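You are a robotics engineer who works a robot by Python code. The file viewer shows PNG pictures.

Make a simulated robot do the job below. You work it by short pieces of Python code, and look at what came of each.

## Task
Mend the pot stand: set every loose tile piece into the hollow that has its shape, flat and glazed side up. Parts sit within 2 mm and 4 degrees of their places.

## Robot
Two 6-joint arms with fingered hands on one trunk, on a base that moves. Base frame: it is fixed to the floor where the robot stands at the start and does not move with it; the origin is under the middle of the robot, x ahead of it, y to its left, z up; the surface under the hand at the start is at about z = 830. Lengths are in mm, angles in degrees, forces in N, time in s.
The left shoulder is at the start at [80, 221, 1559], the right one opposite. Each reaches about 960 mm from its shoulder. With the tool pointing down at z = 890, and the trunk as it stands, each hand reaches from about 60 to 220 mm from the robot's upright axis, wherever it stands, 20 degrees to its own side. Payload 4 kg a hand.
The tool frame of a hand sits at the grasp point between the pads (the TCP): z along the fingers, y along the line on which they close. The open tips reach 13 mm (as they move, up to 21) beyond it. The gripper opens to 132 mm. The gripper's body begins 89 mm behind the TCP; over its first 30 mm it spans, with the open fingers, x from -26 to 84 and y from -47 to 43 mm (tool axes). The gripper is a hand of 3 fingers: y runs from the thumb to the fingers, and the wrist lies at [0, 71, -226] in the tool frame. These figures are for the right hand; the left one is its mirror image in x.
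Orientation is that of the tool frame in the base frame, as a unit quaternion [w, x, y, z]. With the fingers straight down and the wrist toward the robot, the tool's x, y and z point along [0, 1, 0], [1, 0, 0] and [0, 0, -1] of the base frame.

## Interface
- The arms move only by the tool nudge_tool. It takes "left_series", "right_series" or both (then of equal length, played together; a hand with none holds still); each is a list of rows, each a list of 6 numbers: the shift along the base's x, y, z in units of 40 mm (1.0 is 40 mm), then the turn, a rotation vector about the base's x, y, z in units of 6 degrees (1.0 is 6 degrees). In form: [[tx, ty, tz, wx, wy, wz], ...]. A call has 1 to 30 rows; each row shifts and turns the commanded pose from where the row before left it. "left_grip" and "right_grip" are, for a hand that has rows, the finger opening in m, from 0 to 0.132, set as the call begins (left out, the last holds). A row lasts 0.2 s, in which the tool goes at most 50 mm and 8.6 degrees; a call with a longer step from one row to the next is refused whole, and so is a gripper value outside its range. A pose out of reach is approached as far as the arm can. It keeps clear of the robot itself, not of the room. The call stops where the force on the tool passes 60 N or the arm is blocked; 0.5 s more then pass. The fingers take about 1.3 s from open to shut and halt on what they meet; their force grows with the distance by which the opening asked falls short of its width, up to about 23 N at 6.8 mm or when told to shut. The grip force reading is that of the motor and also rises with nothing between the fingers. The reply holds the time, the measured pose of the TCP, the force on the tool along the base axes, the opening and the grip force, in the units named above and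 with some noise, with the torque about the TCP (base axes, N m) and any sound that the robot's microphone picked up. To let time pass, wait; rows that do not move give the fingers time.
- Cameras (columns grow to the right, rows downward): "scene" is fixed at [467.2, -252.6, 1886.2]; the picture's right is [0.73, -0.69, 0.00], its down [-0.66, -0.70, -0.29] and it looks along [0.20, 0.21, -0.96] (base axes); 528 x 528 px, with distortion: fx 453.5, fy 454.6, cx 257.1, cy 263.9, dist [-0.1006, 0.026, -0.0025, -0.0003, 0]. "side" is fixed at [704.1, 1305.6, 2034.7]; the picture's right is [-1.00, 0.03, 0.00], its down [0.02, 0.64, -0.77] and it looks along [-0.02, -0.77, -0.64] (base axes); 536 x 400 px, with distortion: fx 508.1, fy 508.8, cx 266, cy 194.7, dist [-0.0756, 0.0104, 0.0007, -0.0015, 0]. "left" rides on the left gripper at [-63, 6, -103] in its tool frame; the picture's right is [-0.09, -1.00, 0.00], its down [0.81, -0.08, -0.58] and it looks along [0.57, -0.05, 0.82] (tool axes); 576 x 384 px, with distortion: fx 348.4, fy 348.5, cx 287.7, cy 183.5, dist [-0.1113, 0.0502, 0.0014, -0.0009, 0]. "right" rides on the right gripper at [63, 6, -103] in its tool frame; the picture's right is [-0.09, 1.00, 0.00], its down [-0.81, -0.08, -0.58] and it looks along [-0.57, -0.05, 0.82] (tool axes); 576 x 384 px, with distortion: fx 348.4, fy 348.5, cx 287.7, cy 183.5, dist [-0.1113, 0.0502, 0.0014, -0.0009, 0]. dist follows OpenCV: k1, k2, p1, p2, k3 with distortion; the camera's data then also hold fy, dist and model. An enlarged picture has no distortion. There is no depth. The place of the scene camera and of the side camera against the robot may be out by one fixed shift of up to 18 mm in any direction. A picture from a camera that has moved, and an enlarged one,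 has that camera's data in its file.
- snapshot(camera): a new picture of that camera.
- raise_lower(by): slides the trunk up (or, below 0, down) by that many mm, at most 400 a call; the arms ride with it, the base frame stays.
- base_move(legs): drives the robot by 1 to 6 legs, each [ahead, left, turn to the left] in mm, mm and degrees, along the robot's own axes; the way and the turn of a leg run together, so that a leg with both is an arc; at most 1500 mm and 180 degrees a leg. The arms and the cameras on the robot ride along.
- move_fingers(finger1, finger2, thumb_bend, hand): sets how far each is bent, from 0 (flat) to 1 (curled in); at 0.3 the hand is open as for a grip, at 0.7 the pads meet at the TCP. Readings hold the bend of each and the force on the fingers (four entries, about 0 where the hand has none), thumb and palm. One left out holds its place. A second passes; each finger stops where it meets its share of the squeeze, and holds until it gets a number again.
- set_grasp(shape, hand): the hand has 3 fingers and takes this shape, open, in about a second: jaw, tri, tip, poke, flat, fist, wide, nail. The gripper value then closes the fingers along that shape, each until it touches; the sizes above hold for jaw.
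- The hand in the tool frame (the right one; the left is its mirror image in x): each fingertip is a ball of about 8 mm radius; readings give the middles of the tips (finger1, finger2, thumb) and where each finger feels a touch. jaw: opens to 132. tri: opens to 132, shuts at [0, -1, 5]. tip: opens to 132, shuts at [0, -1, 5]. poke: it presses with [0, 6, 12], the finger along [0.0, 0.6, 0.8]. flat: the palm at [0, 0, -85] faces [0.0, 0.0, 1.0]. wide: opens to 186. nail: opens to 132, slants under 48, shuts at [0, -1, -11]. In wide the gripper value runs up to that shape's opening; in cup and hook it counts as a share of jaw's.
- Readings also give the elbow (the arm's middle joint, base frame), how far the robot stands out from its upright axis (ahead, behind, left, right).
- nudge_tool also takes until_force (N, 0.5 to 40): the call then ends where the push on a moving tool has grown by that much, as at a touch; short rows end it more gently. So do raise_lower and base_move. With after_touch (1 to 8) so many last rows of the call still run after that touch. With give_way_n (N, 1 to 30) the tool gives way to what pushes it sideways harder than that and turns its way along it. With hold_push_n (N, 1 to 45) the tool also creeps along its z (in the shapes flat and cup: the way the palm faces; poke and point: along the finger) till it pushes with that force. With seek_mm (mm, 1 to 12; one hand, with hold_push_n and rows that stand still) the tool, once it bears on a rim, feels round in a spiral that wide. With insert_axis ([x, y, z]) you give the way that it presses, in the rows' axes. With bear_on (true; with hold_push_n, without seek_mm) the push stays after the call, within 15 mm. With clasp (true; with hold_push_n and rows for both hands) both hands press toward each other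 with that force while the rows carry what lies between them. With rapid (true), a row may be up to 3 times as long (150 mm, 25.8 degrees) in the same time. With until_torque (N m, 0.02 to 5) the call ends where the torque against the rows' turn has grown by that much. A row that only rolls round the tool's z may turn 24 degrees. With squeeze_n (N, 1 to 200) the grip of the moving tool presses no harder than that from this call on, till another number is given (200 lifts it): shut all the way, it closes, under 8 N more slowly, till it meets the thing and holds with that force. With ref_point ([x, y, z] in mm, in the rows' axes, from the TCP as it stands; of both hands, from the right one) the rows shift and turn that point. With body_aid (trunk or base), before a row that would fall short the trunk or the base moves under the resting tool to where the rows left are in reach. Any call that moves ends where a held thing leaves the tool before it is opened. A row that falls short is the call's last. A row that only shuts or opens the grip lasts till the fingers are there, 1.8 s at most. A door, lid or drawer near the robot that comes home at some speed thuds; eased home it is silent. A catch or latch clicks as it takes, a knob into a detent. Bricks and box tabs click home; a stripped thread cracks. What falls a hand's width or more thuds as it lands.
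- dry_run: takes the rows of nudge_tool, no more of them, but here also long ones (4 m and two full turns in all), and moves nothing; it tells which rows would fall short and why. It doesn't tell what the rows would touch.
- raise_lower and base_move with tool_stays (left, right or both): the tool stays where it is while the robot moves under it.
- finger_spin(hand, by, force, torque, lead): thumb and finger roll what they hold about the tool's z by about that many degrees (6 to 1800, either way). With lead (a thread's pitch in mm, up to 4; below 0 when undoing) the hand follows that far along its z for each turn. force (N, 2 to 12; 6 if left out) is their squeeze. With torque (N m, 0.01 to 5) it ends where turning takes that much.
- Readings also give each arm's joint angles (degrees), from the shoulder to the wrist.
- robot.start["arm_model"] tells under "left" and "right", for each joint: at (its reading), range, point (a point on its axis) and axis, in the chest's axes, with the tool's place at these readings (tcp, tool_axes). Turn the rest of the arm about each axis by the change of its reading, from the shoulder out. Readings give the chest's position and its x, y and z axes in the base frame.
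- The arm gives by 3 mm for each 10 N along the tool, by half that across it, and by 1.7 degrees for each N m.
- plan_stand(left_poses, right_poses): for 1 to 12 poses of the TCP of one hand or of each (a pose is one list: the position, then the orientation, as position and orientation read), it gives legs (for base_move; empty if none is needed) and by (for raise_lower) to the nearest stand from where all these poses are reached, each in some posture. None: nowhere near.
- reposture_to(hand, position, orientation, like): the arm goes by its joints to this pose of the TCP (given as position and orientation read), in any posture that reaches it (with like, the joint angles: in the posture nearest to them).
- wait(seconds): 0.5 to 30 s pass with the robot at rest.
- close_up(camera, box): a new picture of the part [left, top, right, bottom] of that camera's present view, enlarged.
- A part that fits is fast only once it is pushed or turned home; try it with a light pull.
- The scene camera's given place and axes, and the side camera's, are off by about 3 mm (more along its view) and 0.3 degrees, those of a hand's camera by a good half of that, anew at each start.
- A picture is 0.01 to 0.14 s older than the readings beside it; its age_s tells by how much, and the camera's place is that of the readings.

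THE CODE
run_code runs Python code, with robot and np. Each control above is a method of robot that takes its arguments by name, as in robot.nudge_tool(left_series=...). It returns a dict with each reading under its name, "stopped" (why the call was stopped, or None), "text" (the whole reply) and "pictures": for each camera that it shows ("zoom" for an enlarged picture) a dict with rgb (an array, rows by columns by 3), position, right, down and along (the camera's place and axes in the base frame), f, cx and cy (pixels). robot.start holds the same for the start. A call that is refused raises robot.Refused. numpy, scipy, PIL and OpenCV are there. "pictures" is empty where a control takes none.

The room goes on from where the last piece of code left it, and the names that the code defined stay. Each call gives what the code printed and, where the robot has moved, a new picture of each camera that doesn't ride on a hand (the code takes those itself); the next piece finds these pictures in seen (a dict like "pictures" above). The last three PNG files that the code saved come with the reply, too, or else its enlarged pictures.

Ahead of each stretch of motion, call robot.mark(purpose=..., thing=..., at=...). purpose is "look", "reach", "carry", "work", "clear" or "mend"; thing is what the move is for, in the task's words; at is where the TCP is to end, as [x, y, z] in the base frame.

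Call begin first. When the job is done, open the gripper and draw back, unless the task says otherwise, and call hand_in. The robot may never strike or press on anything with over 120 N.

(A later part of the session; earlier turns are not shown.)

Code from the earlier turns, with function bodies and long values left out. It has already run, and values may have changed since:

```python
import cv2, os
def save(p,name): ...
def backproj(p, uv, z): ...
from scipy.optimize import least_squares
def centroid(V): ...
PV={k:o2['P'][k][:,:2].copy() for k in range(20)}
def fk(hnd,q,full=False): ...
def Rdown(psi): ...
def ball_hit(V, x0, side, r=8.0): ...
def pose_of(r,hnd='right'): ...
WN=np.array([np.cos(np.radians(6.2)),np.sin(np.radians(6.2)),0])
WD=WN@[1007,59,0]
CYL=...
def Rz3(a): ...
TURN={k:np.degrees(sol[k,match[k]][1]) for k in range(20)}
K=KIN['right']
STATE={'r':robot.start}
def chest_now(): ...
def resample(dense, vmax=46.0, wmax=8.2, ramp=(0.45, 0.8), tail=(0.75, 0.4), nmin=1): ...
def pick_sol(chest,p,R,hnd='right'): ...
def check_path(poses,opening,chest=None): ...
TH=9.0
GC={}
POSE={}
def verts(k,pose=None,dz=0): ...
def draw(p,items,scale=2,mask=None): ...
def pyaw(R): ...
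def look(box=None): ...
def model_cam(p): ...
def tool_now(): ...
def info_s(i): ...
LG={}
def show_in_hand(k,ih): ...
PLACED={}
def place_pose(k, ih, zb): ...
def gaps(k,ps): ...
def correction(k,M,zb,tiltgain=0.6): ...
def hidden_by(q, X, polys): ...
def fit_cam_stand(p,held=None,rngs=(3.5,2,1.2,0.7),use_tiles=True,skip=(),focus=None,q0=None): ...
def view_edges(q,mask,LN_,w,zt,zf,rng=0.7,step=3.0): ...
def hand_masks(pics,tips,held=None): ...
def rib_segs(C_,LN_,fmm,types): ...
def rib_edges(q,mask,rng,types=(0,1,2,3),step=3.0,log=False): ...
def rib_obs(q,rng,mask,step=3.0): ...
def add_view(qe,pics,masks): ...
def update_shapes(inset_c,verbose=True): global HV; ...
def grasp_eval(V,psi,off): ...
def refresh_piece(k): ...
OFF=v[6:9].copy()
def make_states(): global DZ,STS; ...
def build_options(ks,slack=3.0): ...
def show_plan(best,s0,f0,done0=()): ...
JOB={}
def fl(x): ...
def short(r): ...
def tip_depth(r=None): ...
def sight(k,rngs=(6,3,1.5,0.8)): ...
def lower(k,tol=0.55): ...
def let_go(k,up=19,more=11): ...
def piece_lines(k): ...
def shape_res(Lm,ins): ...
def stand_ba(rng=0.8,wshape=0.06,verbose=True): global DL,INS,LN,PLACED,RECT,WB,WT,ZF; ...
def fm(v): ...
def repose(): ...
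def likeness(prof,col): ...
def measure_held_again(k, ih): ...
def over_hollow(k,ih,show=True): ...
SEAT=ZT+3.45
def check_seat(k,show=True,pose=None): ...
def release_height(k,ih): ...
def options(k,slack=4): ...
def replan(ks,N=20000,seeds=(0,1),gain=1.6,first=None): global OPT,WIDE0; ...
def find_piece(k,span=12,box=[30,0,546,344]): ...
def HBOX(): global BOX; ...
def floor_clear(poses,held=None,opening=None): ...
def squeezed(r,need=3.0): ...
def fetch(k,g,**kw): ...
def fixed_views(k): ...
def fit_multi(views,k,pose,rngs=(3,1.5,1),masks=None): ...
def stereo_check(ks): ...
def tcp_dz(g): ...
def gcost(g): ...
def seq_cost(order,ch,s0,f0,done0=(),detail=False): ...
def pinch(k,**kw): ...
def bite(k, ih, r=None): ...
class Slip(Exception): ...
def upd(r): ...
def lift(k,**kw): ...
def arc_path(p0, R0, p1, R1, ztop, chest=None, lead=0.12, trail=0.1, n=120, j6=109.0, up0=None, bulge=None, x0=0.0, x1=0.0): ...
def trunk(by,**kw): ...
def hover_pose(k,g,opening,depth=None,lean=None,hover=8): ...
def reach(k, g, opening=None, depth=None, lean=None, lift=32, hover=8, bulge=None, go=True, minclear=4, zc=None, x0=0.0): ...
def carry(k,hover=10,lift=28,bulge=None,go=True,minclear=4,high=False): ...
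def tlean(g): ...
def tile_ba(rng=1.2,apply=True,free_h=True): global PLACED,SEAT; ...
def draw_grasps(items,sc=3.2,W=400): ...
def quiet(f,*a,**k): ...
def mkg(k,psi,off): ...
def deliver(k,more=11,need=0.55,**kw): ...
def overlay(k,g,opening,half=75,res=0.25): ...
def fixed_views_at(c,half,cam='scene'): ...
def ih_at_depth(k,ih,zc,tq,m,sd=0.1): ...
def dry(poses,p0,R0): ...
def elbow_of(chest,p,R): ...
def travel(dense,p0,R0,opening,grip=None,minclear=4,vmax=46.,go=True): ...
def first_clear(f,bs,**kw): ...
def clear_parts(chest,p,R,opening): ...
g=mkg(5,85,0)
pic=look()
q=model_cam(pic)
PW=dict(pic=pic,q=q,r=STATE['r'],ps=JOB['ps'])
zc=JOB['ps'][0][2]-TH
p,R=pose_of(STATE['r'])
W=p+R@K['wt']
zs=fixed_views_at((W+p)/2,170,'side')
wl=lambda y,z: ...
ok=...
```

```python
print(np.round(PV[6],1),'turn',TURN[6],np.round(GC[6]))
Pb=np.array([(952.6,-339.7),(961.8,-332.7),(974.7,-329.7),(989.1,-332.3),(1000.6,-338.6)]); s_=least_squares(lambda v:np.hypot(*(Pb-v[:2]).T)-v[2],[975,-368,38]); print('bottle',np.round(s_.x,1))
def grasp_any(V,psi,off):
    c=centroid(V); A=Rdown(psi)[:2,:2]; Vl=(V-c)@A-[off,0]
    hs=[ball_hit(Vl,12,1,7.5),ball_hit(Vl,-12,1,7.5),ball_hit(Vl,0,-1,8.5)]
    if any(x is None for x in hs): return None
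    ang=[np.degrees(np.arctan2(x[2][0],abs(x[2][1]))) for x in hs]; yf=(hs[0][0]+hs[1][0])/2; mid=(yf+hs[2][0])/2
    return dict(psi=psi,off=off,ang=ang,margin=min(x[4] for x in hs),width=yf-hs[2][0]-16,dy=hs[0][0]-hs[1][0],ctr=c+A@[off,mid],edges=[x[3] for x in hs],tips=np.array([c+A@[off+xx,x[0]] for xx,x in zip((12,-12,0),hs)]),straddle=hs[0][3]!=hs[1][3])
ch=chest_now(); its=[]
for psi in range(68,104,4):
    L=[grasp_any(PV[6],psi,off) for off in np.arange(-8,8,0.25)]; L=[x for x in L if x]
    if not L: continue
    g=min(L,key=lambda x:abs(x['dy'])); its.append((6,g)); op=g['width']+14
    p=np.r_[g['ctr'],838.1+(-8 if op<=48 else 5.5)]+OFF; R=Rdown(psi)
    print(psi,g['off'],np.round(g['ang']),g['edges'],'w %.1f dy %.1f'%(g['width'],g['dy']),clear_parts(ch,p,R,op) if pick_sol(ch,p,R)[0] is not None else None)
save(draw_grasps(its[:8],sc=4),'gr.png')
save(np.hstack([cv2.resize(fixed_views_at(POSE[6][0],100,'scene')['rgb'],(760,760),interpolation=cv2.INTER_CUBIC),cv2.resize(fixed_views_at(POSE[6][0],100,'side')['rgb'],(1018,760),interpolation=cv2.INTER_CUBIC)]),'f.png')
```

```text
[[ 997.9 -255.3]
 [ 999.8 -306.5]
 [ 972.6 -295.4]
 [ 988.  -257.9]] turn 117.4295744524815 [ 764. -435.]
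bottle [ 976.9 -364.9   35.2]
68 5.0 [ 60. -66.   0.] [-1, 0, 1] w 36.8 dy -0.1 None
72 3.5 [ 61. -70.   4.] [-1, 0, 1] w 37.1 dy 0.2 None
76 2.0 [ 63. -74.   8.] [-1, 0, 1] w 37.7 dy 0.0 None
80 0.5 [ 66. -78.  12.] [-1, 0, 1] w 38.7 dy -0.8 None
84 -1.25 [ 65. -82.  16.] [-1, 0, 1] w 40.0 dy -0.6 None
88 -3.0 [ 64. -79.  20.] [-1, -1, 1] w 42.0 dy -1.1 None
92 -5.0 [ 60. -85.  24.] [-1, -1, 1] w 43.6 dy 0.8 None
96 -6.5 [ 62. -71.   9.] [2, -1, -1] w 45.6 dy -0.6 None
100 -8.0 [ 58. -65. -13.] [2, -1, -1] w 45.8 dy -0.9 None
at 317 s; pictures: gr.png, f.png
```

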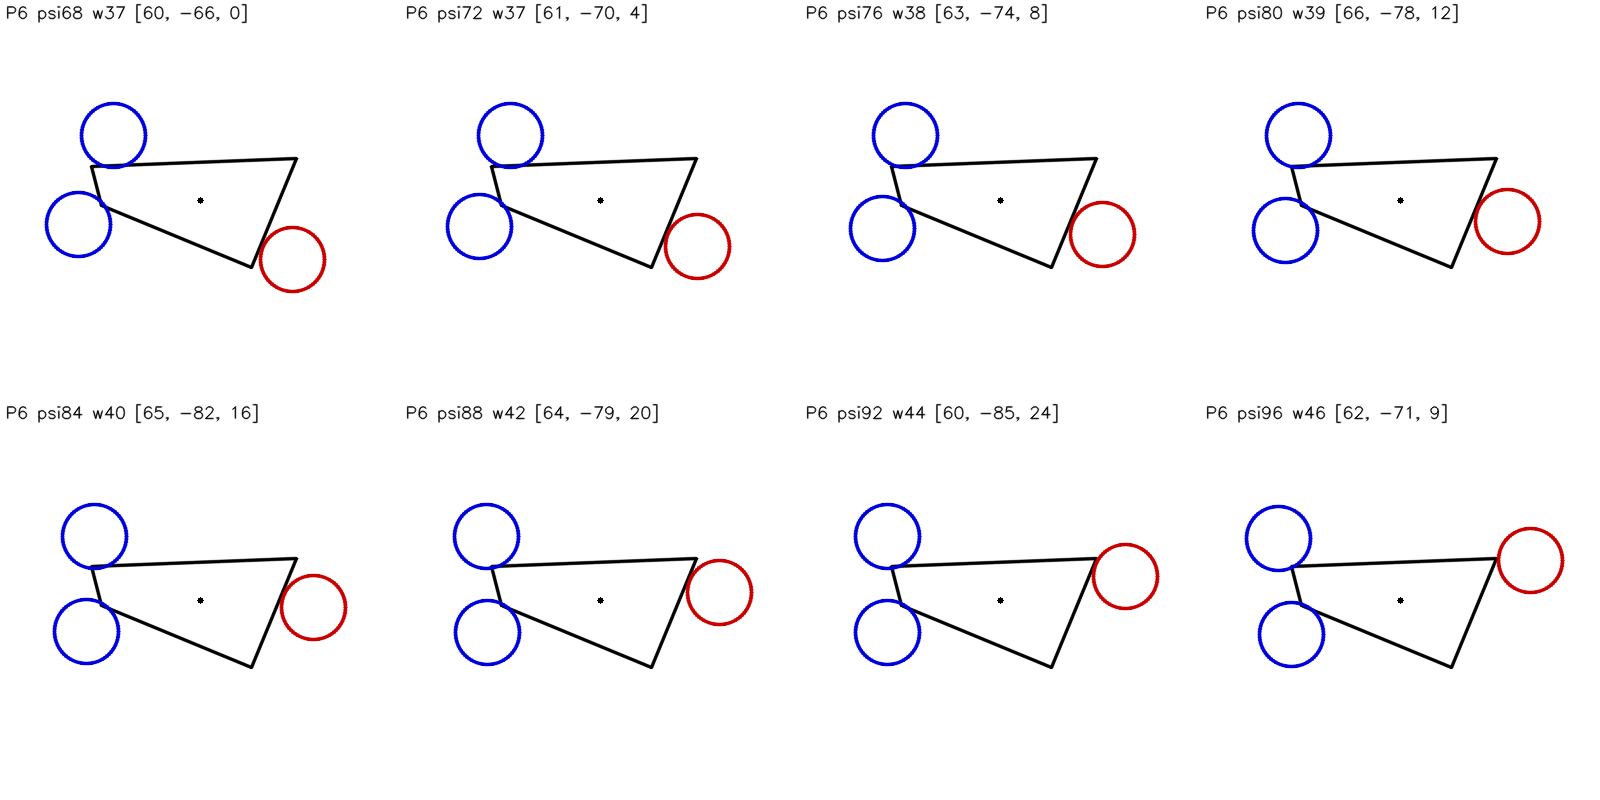

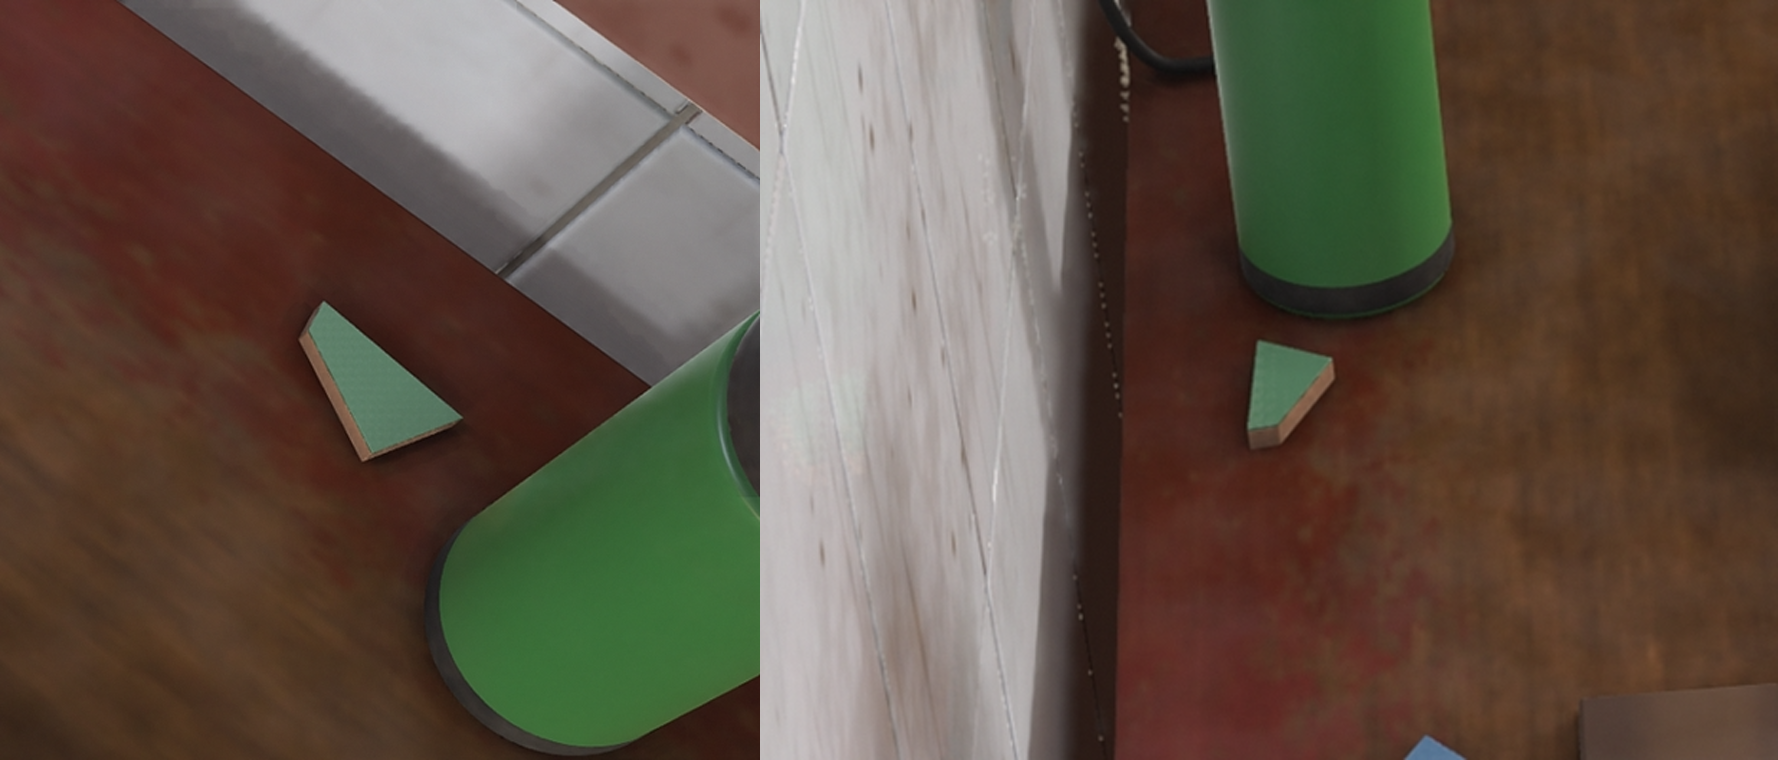

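```python
CYL[0]=((976,-366),37,1085)
def low_arm(poses,chest=None):
    chest=chest or chest_now(); out=[]
    for p,R in poses:
        q,m=pick_sol(chest,p,R); pts=chest[0]+fk('right',q,True)[2]@chest[1].T; out.append(pts[2:5][:,2].min())
    return round(min(out))
g=mkg(2,86,0); pg,Rg,_=hover_pose(2,g,82,None,tlean(g)); p0,R0=pose_of(STATE['r'])
print('lowest elbow',low_arm(resample(arc_path(p0,R0,pg+OFF+[0,0,17],Rg,892))), clear_parts(chest_now(),pg+OFF,Rg,82))
try:
    b=first_clear(lambda **kw:reach(2,g,opening=82,lean=tlean(g),lift=30,**kw),[(0,0),(-20,0),(20,0)]); print(b)
    reach(2,g,opening=82,lean=tlean(g),lift=30,bulge=b); print(sight(2))
    pic=look(); q=model_cam(pic); PW2=dict(pic=pic,q=q,r=STATE['r'],ps=JOB['ps']); save(cv2.resize(pic['rgb'],None,fx=2,fy=2,interpolation=cv2.INTER_CUBIC),'h.png')
except AssertionError as e: print('ASSERT',e)
```

```text
grasp 86 0 [3. 3. 8.] w 68.6 dy -1.4 margin 10.9
lowest elbow 946 (array([  13.,   54.,   36.,  -36., -106.,  -69.]), [(20, 'arm0', 8.0, 'wall'), (9, (12, 52, -12, 9), 15.9, 'other'), (21, 'arm1', 16.4, 'wall'), (10, (12, 49, -40, 10), 17.1, 'other')])
(0, 0)
 path {'n': 13, 'unreach': 0, 'margins': array([ 60.,  71.,  36., 117.,   4.,  51.]), 'clear': np.float64(8.6), 'tilt': np.float64(11.3)} heights [18, 22, 22, 23, 23, 23, 23, 24, 24, 30, 22, 18, 6]
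 t 320.0  p [930.1 157.9 860.6] yaw 85.9 [ 0.6 -0.1] F [-0.9, -0.1, -0.6] w 81.7 ff [0.0, 0.0, 0.0] tips [[11.9, 49.0, 4.9], [-12.0, 49.2, 6.5], [0.3, -50.1, 4.3]]  [] chest z 1300.5
 piece moved by [ 1.2  1.1 -1. ] 0.1 {'n': 137, 'nall': 137, 'rms': 0.035, 'edges': [35, 10, 64, 28]}
True
at 320 s; pictures: scene, side, sight.png, h.png
```

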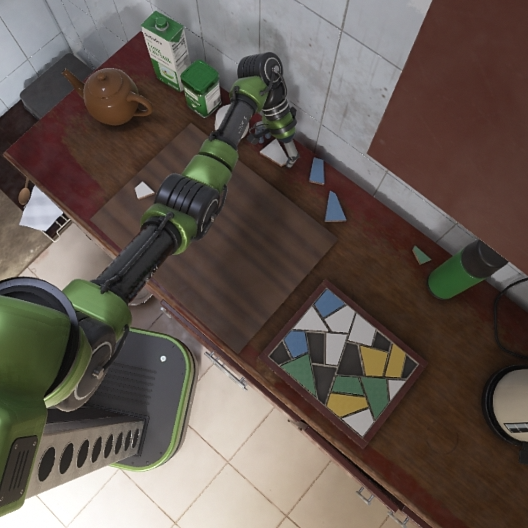

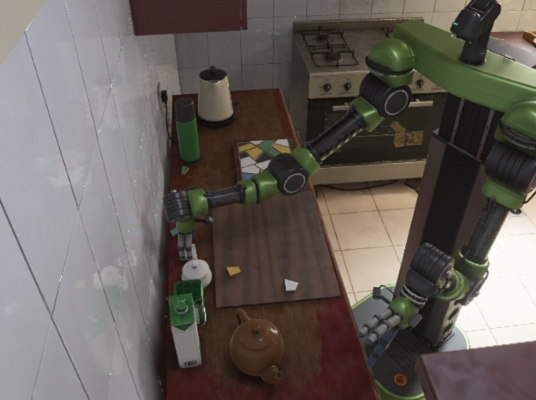

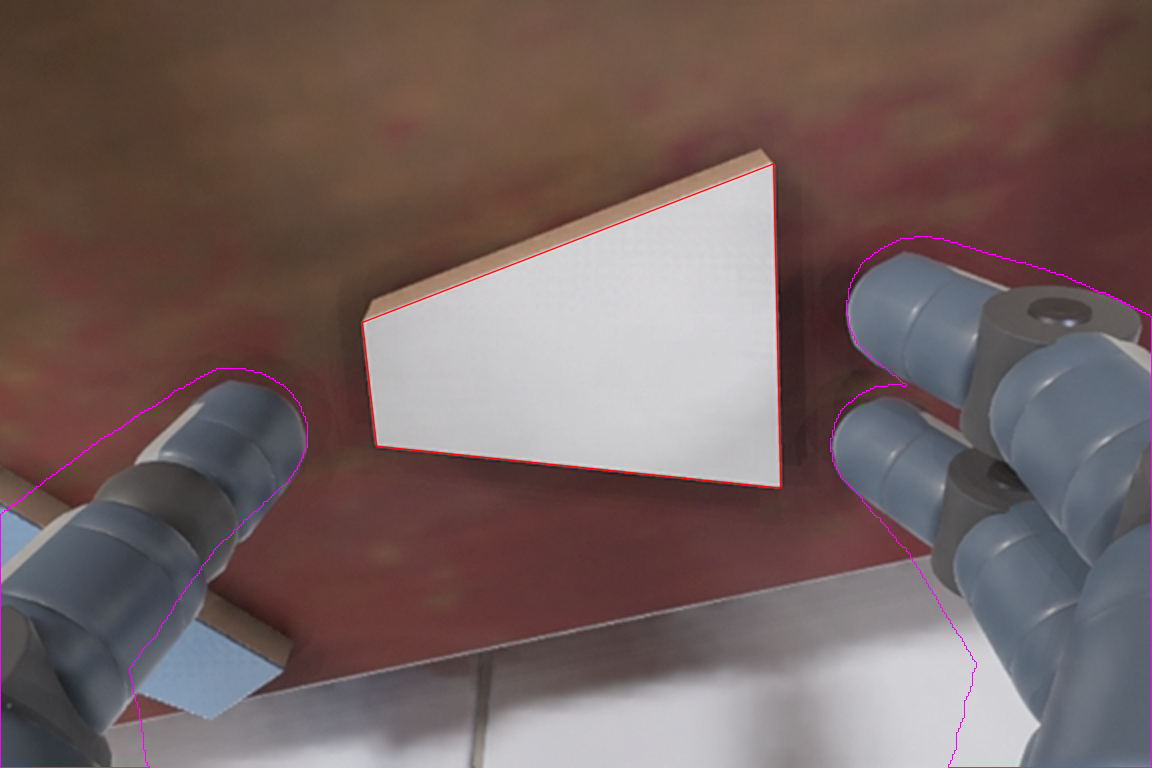

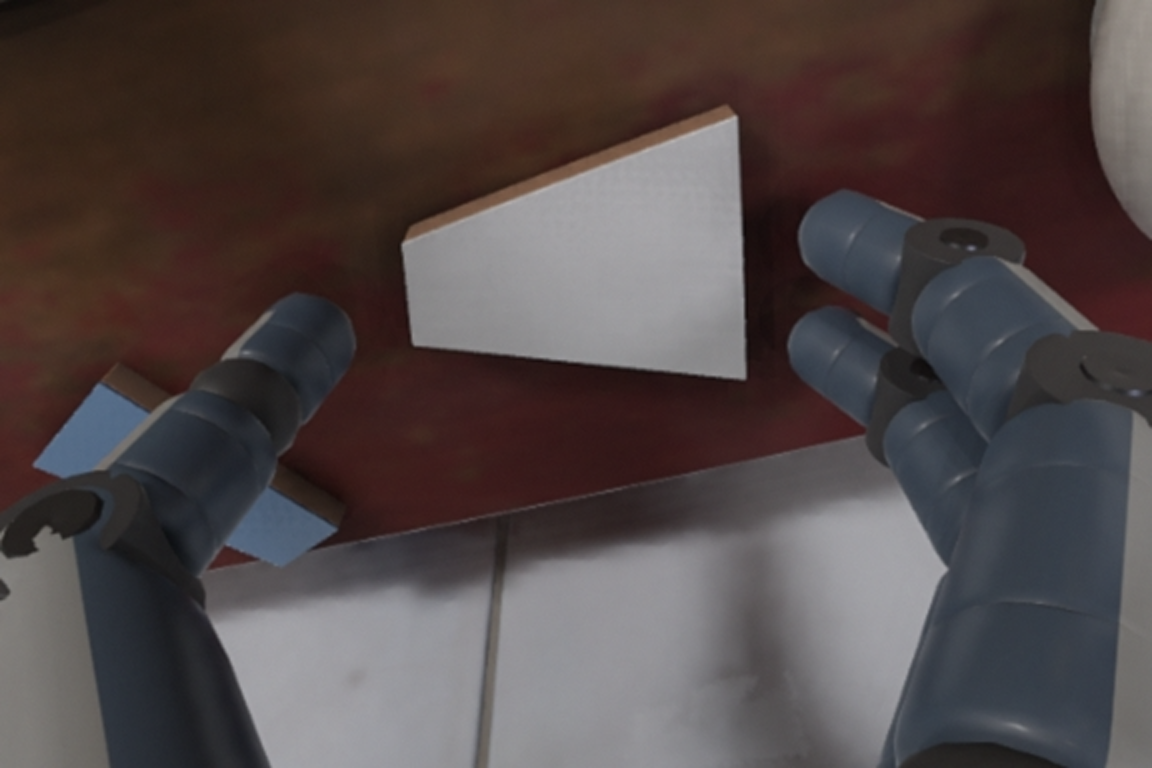

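```python
q=PW2['q']; zc=JOB['ps'][0][2]-TH
for uv in ((215,570),(502,513),(860,437)):
    X=backproj(q,np.array(uv)/2,zc).ravel(); print('wall foot',np.round(X,1),round(WD-X@WN,1))
def via(k,xy,psi,zb,go=True,bulge=None,lift=None):
    # carry the held piece low to a place from where the trunk can change its height
    p0,R0=tool_now(); R1=Rdown(psi); p1=np.r_[xy,zb+TH+JOB['ih'][0][2]]+OFF
    return travel(arc_path(p0,R0,p1,R1,max(p1[2],p0[2]) if lift is None else p1[2]+lift,bulge=bulge),p0,R0,LG[k]['w'],go=go)
ch=chest_now(); pv=np.array([815,-70,878.])
for psi in (94,98,102):
    print(psi,[check_path([(pv,Rdown(psi))],69,(ch[0]+[0,0,z-ch[0][2]],ch[1]))['margins'].tolist() for z in (1300,1545)])
ok=pinch(2); print(ok)
if ok: ok=lift(2,side=(-4,-2)); print('lift',ok)
```

```text
wall foot [1012.7   32.9  828.2] -2.9
wall foot [1002.2  125.6  828.2] -2.4
wall foot [991.6 222.7 828.2] -2.3
94 [[75.0, 88.0, 49.0, 120.0, 3.0, 62.0], [75.0, 86.0, 57.0, 123.0, 33.0, 89.0]]
98 [[75.0, 87.0, 48.0, 121.0, 5.0, 59.0], [75.0, 85.0, 59.0, 123.0, 36.0, 86.0]]
102 [[75.0, 87.0, 47.0, 122.0, 7.0, 56.0], [75.0, 84.0, 60.0, 123.0, 38.0, 82.0]]
 down [  2.6  -0.4 -16.9]
 t 322.2 STOP stopped in row 9 (right hand): the force on the tool changed by as muc p [933.  155.6 844.1] yaw 85.9 [ 0.6 -0.1] F [-0.1, 0.1, 1.3] w 81.9 ff [0.0, 0.0, 1.0] tips [[11.9, 49.0, 4.9], [-12.5, 48.6, 5.0], [0.3, -50.1, 4.3]] [None, None, [1.3, -54.9, 13.8]] [] chest z 1300.4
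 t 323.5  p [932.8 155.2 844.4] yaw 85.9 [ 0.6 -0.1] F [-0.6, -1.6, 1.5] w 65.8 ff [1.4, 1.6, 4.8] tips [[11.4, 40.0, 5.1], [-12.6, 40.7, 6.2], [-0.2, -42.6, 4.4]] [[11.5, 32.5, 6.3], [-12.2, 35.6, 5.8], [0.4, -39.7, 8.1]] [] chest z 1300.5
 t 324.4  p [932.8 155.4 844.3] yaw 85.9 [ 0.6 -0.1] F [0.5, -1.0, 1.9] w 65.0 ff [2.4, 2.5, 6.0] tips [[12.1, 39.2, 4.6], [-12.3, 40.9, 4.9], [0.5, -41.3, 4.3]] [[10.9, 33.0, 5.1], [-11.8, 35.3, 6.3], [-1.4, -37.8, 7.4]] [] chest z 1300.5
 t 325.4  p [932.8 155.3 844.3] yaw 85.9 [ 0.6 -0.1] F [0.0, -0.4, 1.9] w 65.0 ff [2.5, 2.5, 6.0] tips [[12.1, 39.2, 4.6], [-12.3, 40.9, 4.9], [0.5, -41.3, 4.3]] [[10.8, 32.9, 5.7], [-11.9, 34.8, 6.3], [-1.4, -38.1, 6.2]] [] chest z 1300.5
grasp point in tool [-0.36 -1.34  5.88] turn [ 0.7  -0.41  0.26]
   {'n': 110, 'nall': 110, 'rms': 0.016, 'edges': [35, 0, 64, 11]} grip force 5.2
False
at 325 s; pictures: scene, side, held.png
```

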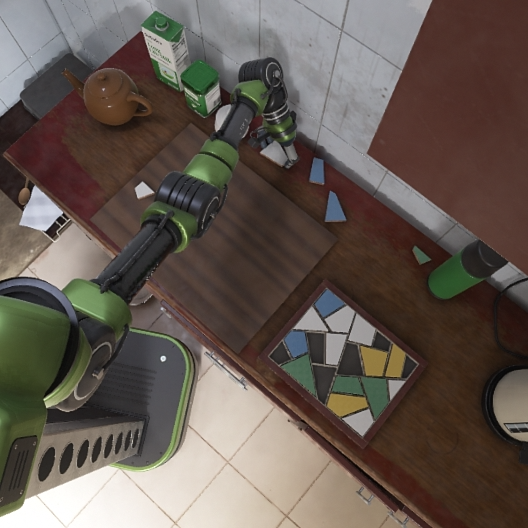

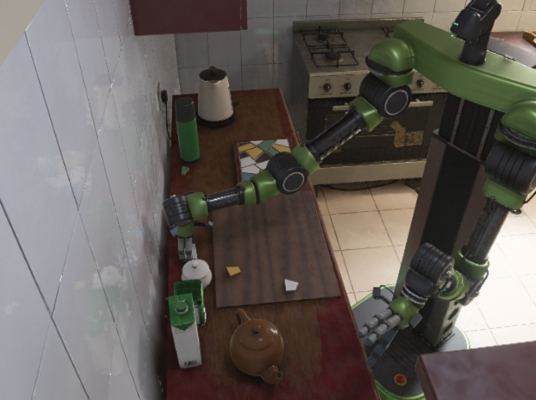

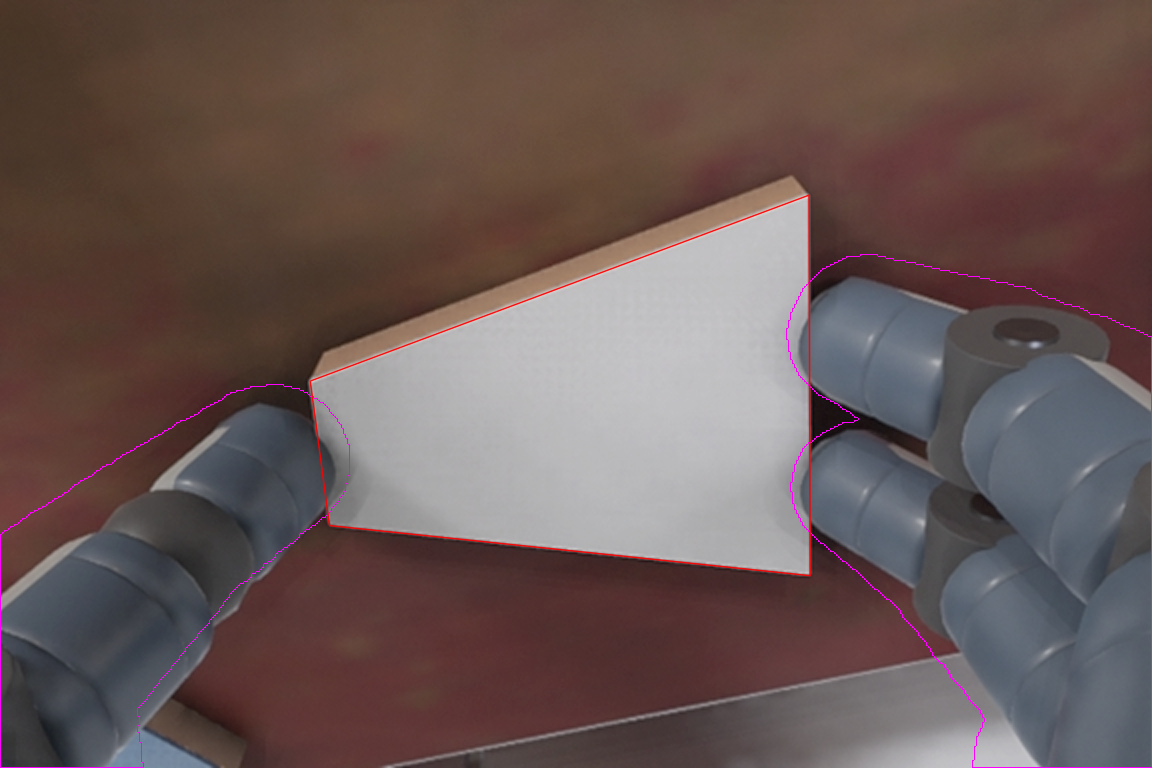

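```python
def squeezed(r,need=3.0):
    ff=r['right_finger forces']; tc=r.get('right_touch') or [None]*3; T=np.array(r['right_fingertips'])
    if any(t is None for t in tc): return False
    return ff[4]>need and ff[0]+ff[1]>need and ((tc[2][1]-T[2,1])>3.5 or (ff[0]+ff[1]>4.2 and ff[4]>4.5 and (tc[2][1]-T[2,1])>2))
ok=lift(2,side=(-4,-2)); print('lift',ok)
if ok:
    try:
        via(2,(815,-70),96,837.3+18)
        r=trunk(1545-STATE['r']['chest position'][2],tool_stays='right')
        tq,m,ih,info=measure_held_again(2,JOB['ih']); JOB['ih']=ih; show_in_hand(2,ih); print(bite(2,ih),info_s(info))
        print(carry(2,hover=11,lift=30,go=False))
    except AssertionError as e: print('ASSERT',e)
```

```text
bite at the pinch [1.8 1.3 1.2]
 t 326.4  p [928.1 153.3 856.9] yaw 85.9 [ 0.7 -0.1] F [-0.3, 0.1, -0.1] w 65.0 ff [2.4, 2.4, 4.7] tips [[12.3, 39.9, 4.9], [-12.3, 40.9, 4.9], [0.5, -41.3, 4.3]] [[10.7, 32.3, 5.6], [-11.8, 34.2, 6.5], [-0.9, -35.3, 5.2]] [] chest z 1300.5
grasp point in tool [-0.34 -1.28  5.99] turn [ 0.63 -0.89  0.24]
   {'n': 111, 'nall': 111, 'rms': 0.017, 'edges': [35, 0, 64, 12]}
 bite [1.7 1.3 1.3]
lift True
 path {'n': 9, 'unreach': 0, 'margins': array([ 75.,  74.,  45., 120.,   5.,  61.]), 'clear': np.float64(19.5), 'tilt': np.float64(7.7)} heights [2, 3, 5, 4, 4, 5, 6, 6, 8]
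ASSERT path not good
at 326 s; pictures: scene, side, held.png
```

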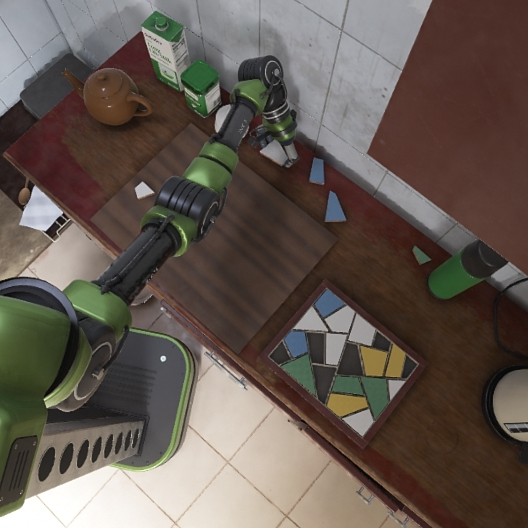

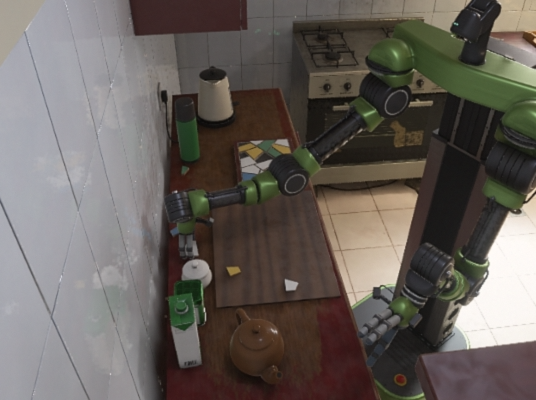

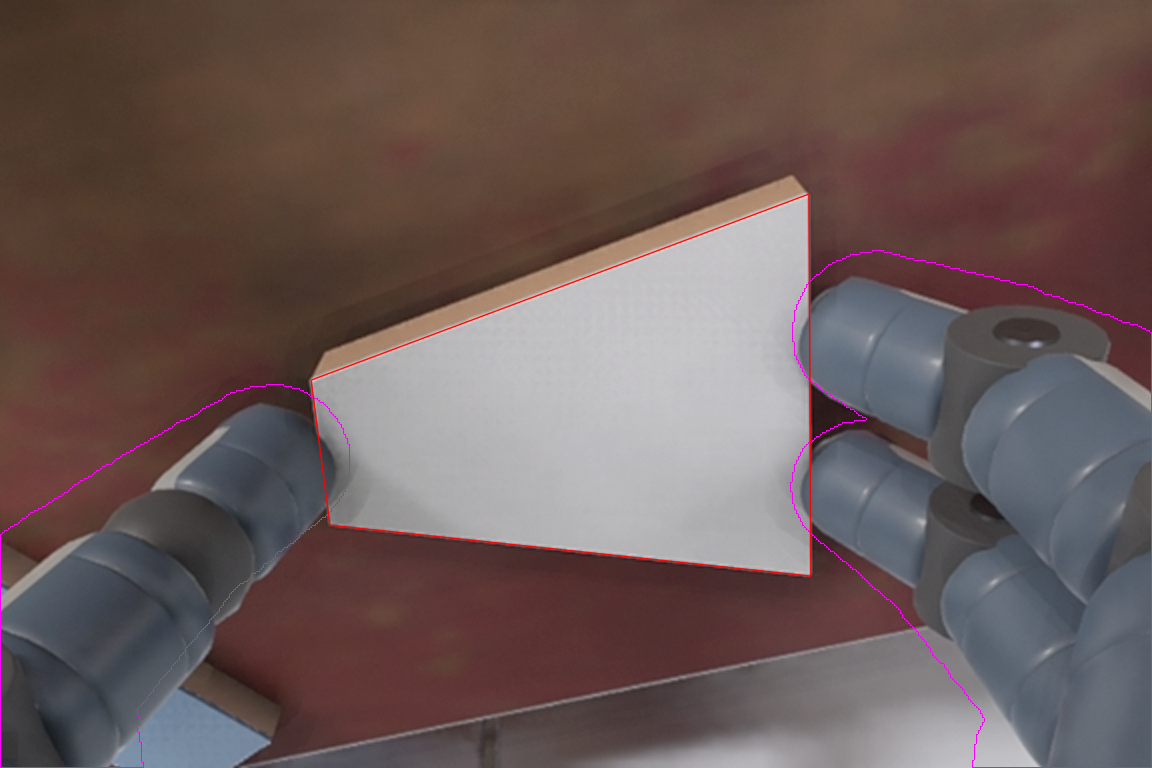

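```python
try:
    via(2,(815,-70),97,837.3+25,lift=3)
    r=trunk(1545-STATE['r']['chest position'][2],tool_stays='right')
    tq,m,ih,info=measure_held_again(2,JOB['ih']); JOB['ih']=ih; show_in_hand(2,ih); print(bite(2,ih),info_s(info))
    print(carry(2,hover=11,lift=30,go=False))
except AssertionError as e: print('ASSERT',e)
```

```text
path {'n': 9, 'unreach': 0, 'margins': array([ 75.,  73.,  44., 119.,   4.,  60.]), 'clear': np.float64(16.9), 'tilt': np.float64(8.7)} heights [6, 8, 14, 13, 13, 14, 15, 15, 15]
 t 328.6  p [818.  -68.7 878.7] yaw 97.2 [0.1 0. ] F [0.1, 0.3, -0.2] w 64.9 ff [2.4, 2.3, 4.5] tips [[11.4, 39.8, 5.4], [-12.3, 40.9, 4.9], [0.5, -41.3, 4.3]] [[11.3, 32.9, 5.8], [-12.1, 34.2, 5.9], [-0.4, -34.7, 5.3]] [] chest z 1300.1
 t 332.6  p [816.2 -70.6 877. ] yaw 97.2 [-0.1 -0.1] F [0.2, -0.4, -1.7] w 64.9 ff [2.3, 2.3, 4.5] tips [[11.4, 39.8, 5.4], [-12.3, 40.9, 4.9], [0.5, -41.3, 4.3]] [[11.0, 32.9, 6.3], [-12.0, 34.5, 6.2], [-0.9, -35.0, 4.9]] [] chest z 1543.9
grasp point in tool [-0.61 -1.31  6.31] turn [ 0.58 -0.91  0.21]
[1.4 1.6 1.7] {'n': 112, 'nall': 112, 'rms': 0.017, 'edges': [35, 0, 64, 13]}
 path {'n': 33, 'unreach': 0, 'margins': array([ 24.,  78.,  54., 123.,   6.,  84.]), 'clear': np.float64(141.2), 'tilt': np.float64(18.2)} heights [27, 30, 32, 32, 33, 27, 27, 27, 25, 23, 21, 19, 17, 16, 15, 15, 15, 15, 16, 17, 19, 21, 23, 25, 26, 26, 26, 26, 26, 25, 23, 18, 7]
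 rapid 10.0 28
clear
at 333 s; pictures: scene, side, 726_zoom.png
```

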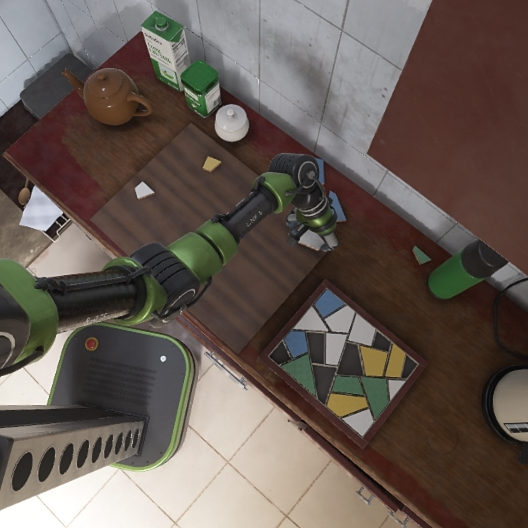

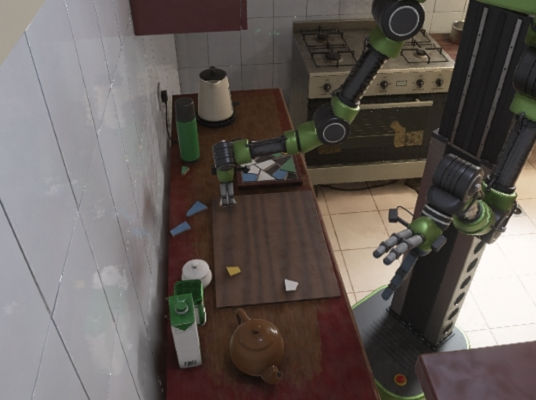

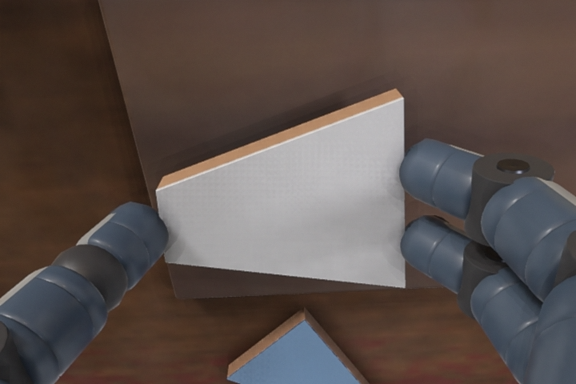

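```python
try:
    deliver(2,more=11,lift=28,hover=11)
except AssertionError as e: print('ASSERT',e)
```

```text
path {'n': 32, 'unreach': 0, 'margins': array([ 24.,  79.,  53., 123.,   6.,  84.]), 'clear': np.float64(141.0), 'tilt': np.float64(17.8)} heights [26, 28, 30, 30, 31, 25, 25, 25, 23, 20, 18, 16, 15, 14, 13, 13, 13, 14, 15, 16, 18, 20, 23, 24, 24, 24, 24, 24, 23, 21, 18, 7]
 rapid 10.0 28
 t 338.8  p [ 685.2 -332.4  879.1] yaw -141.1 [-0.7  0.1] F [-0.7, 0.3, -0.9] w 64.7 ff [2.1, 2.2, 4.2] tips [[11.4, 39.8, 5.4], [-12.3, 40.9, 4.9], [0.5, -41.3, 4.3]] [[11.4, 32.9, 5.7], [-11.2, 35.7, 5.9], [-0.8, -35.0, 5.7]] [] chest z 1544.2
   in hand [-0.7 -1.4  6.4] 107 107 0.072 | stand 424 252 335 0.173 [0.39 1.16 0.06] | over hollow [ 2.04 -0.86 13.36] [-2.3  0.5  0.7] gaps [ 3.2  0.5 -1.1  1.9]
 release at 4.3 [4.3, 3.8, 3.3]
 t 339.8  p [ 684.4 -331.4  873. ] yaw -141.7 [ 0.7 -0.3] F [0.4, -0.5, -1.3] w 64.7 ff [2.2, 2.2, 4.2] tips [[11.4, 39.8, 5.4], [-12.3, 40.9, 4.9], [0.5, -41.3, 4.3]] [[11.4, 33.4, 5.7], [-12.0, 35.0, 5.6], [-1.2, -35.0, 6.2]] [] chest z 1544.2
   in hand [-0.7 -1.4  6.3] 111 111 0.058 | stand 380 220 313 0.152 [0.45 1.72 0.49] | over hollow [-0.69  0.21  6.01] [-0.9 -0.1  0.1] gaps [1.2 2.2 2.2 1.1]
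 t 340.7  p [ 685.  -332.2  871.2] yaw -141.7 [ 0.7 -0.3] F [0.3, 0.3, -0.9] w 64.7 ff [2.3, 2.2, 4.2] tips [[11.4, 39.8, 5.4], [-12.3, 40.9, 4.9], [0.5, -41.3, 4.3]] [[10.9, 32.2, 5.9], [-11.9, 35.5, 5.5], [-0.5, -35.4, 5.8]] [] chest z 1544.2
   in hand [-0.7 -1.4  6.3] 110 110 0.057 | stand 408 218 316 0.141 [ 1.32  1.64 -0.18] | over hollow [0.31 0.79 4.42] [-0.9 -0.1  0.1] gaps [1.1 1.  1.7 2.3]
least gap 1.02
 t 343.0  p [ 683.8 -332.   888.8] yaw -141.7 [ 0.7 -0.3] F [0.6, 0.6, -0.5] w 78.0 ff [0.0, 0.0, 0.1] tips [[12.5, 46.5, 4.8], [-11.8, 47.0, 5.3], [0.0, -48.6, 4.0]]  [] chest z 1544.2
  stand 520 297 388 0.168 | free fit corner heights [-0.6 -1.  -0.3  0.8] {'n': 103, 'nall': 105, 'rms': 0.043, 'edges': [33, 10, 32, 28]}
  flat fit [-0.24  1.08] -0.27 gaps [0.39 1.22 2.31 2.06] 72 105 0.064 CHECK
at 343 s; pictures: scene, side, over.png, seat.png
```

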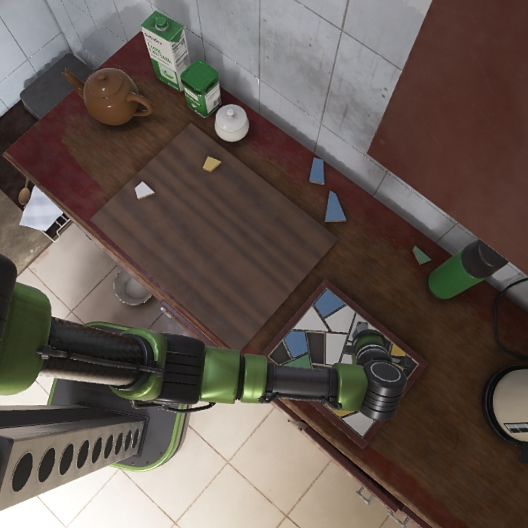

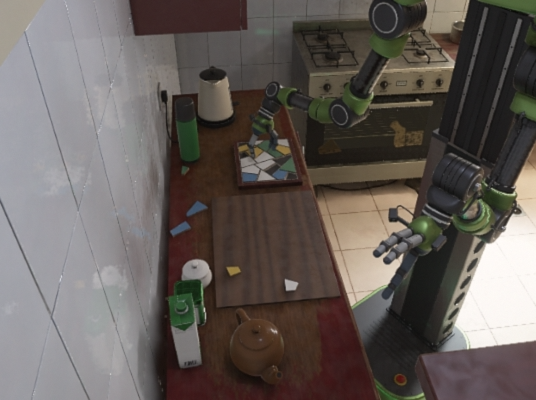

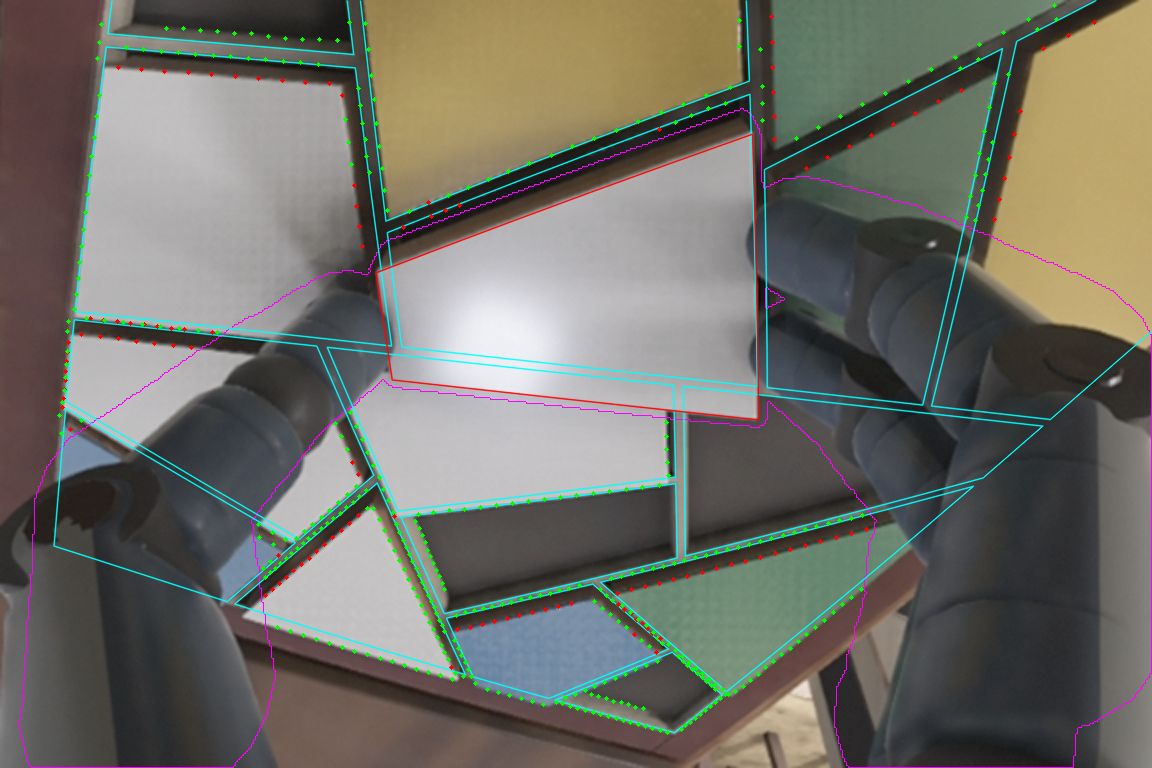

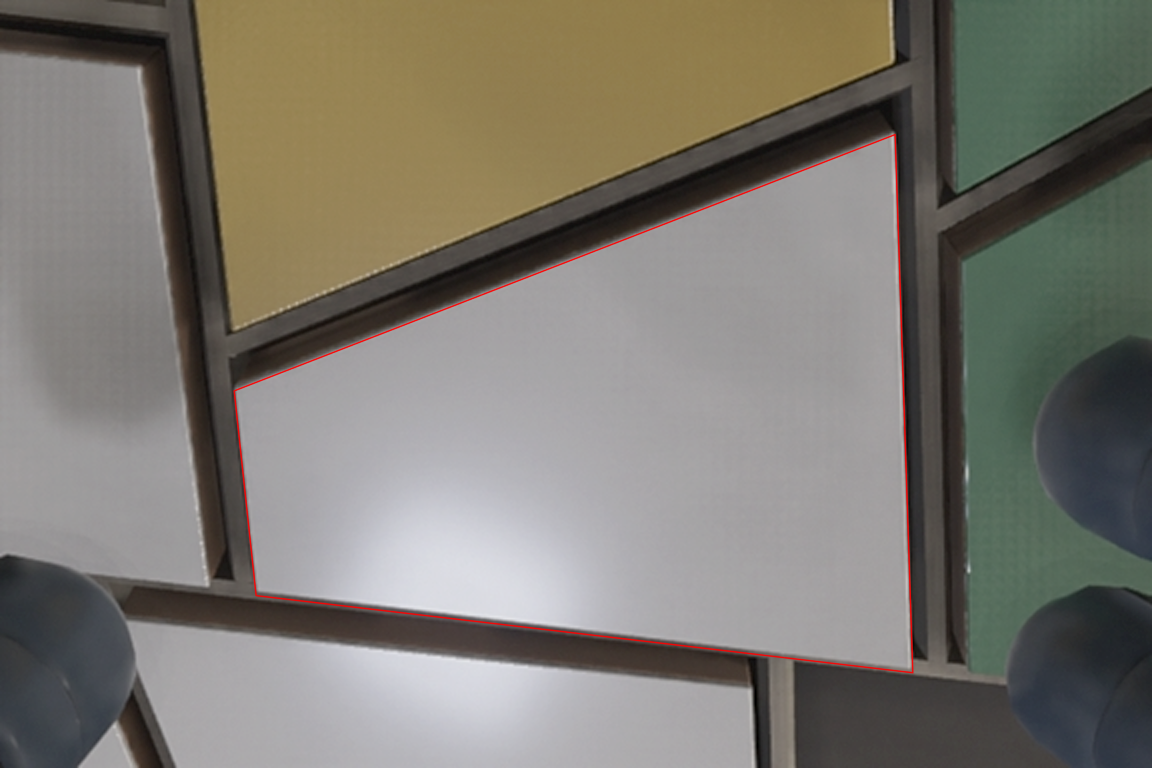

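```python
Cs=JOB['Cs']
ps,cnt=fit_multi(fixed_views(2)[1:]+[Cs['qe']],2,PLACED[2],masks=[None,Cs['mask']]); print('side+hand',np.round(ps[0][:2]-GC[2],2),round(pyaw(ps[1]),1),np.round(verts(2,ps)[:,2]-SEAT,1),cnt)
PLACED[2]=(np.r_[ps[0][:2],SEAT],Rz3(pyaw(ps[1])))
save(cv2.resize(fixed_views_at(np.r_[GC[2],SEAT],60,'side')['rgb'],None,fx=2,fy=2,interpolation=cv2.INTER_CUBIC),'f.png')
O=options(19)
for psi in (-8,-10,-12):
    for off in (-2,0,2): mkg(19,psi,off)
```

```text
side+hand [0.05 0.73] -0.2 [0.4 0.6 0.5 0.4] [[35, 10, 32, 28], [29, 10, 32, 28]]
#0 S psi 60 off -1.0 t9 f13 w32 dy1.8 mg7 c5.4 cl104 phi 9->-170 A 1543-1543 1498-1588 B 1573-1588 1258-1588 [13]
#1 S psi 58 off 0.0 t11 f11 w33 dy0.6 mg7 c5.4 cl104 phi 7->-172 A 1543-1543 1588-1588 B 1573-1588 1258-1588 [13]
#2 S psi -164 off 0.0 t14 f8 w32 dy-0.0 mg7 c5.5 cl114 phi 141->-30 A 1258-1588 1588-1588 B 1258-1588 1573-1588 [12, 13]
#3 S psi -168 off 1.0 t10 f12 w32 dy-0.3 mg6 c5.5 cl115 phi 136->-33 A 1258-1588 1573-1588 B 1258-1588 1573-1588 [12, 13]
#4 F psi -100 off 0.0 t12 f11 w36 dy4.8 mg7 c6.6 cl111 phi -145->23 A 1258-1588 1588-1588 B 1258-1588 1573-1588 [13]
#5 S psi -170 off 2.0 t8 f14 w31 dy-1.6 mg7 c6.7 cl116 phi 134->-35 A 1258-1588 1573-1588 B 1258-1588 1573-1588 [12, 13]
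#6 F psi -10 off 0.0 t13 f12 w35 dy-5.3 mg7 c7.0 cl85 phi -53->106 A 1483-1573 1273-1588 B 1528-1588 1258-1588 [12]
#7 F psi -96 off -2.0 t8 f15 w36 dy6.5 mg7 c7.1 cl115 phi -140->27 A 1258-1588 1588-1588 B 1258-1588 1558-1588 [13]
grasp -8 -2 [10. 10. 15.] w 36.0 dy -4.4 margin 6.0
grasp -8 0 [10. 10. 15.] w 35.1 dy -4.4 margin 8.0
grasp -8 2 [10. 10. 15.] w 34.2 dy -4.4 margin 9.1
grasp -10 -2 [12. 12. 13.] w 36.0 dy -5.3 margin 5.0
grasp -10 0 [12. 12. 13.] w 35.1 dy -5.3 margin 7.1
grasp -10 2 [12. 12. 13.] w 34.2 dy -5.3 margin 9.1
grasp -12 -2 [14. 14. 11.] w 36.0 dy -6.2 margin 4.0
grasp -12 0 [14. 14. 11.] w 35.1 dy -6.2 margin 6.1
grasp -12 2 [14. 14. 11.] w 34.1 dy -6.2 margin 8.2
at 343 s; pictures: f.png
```

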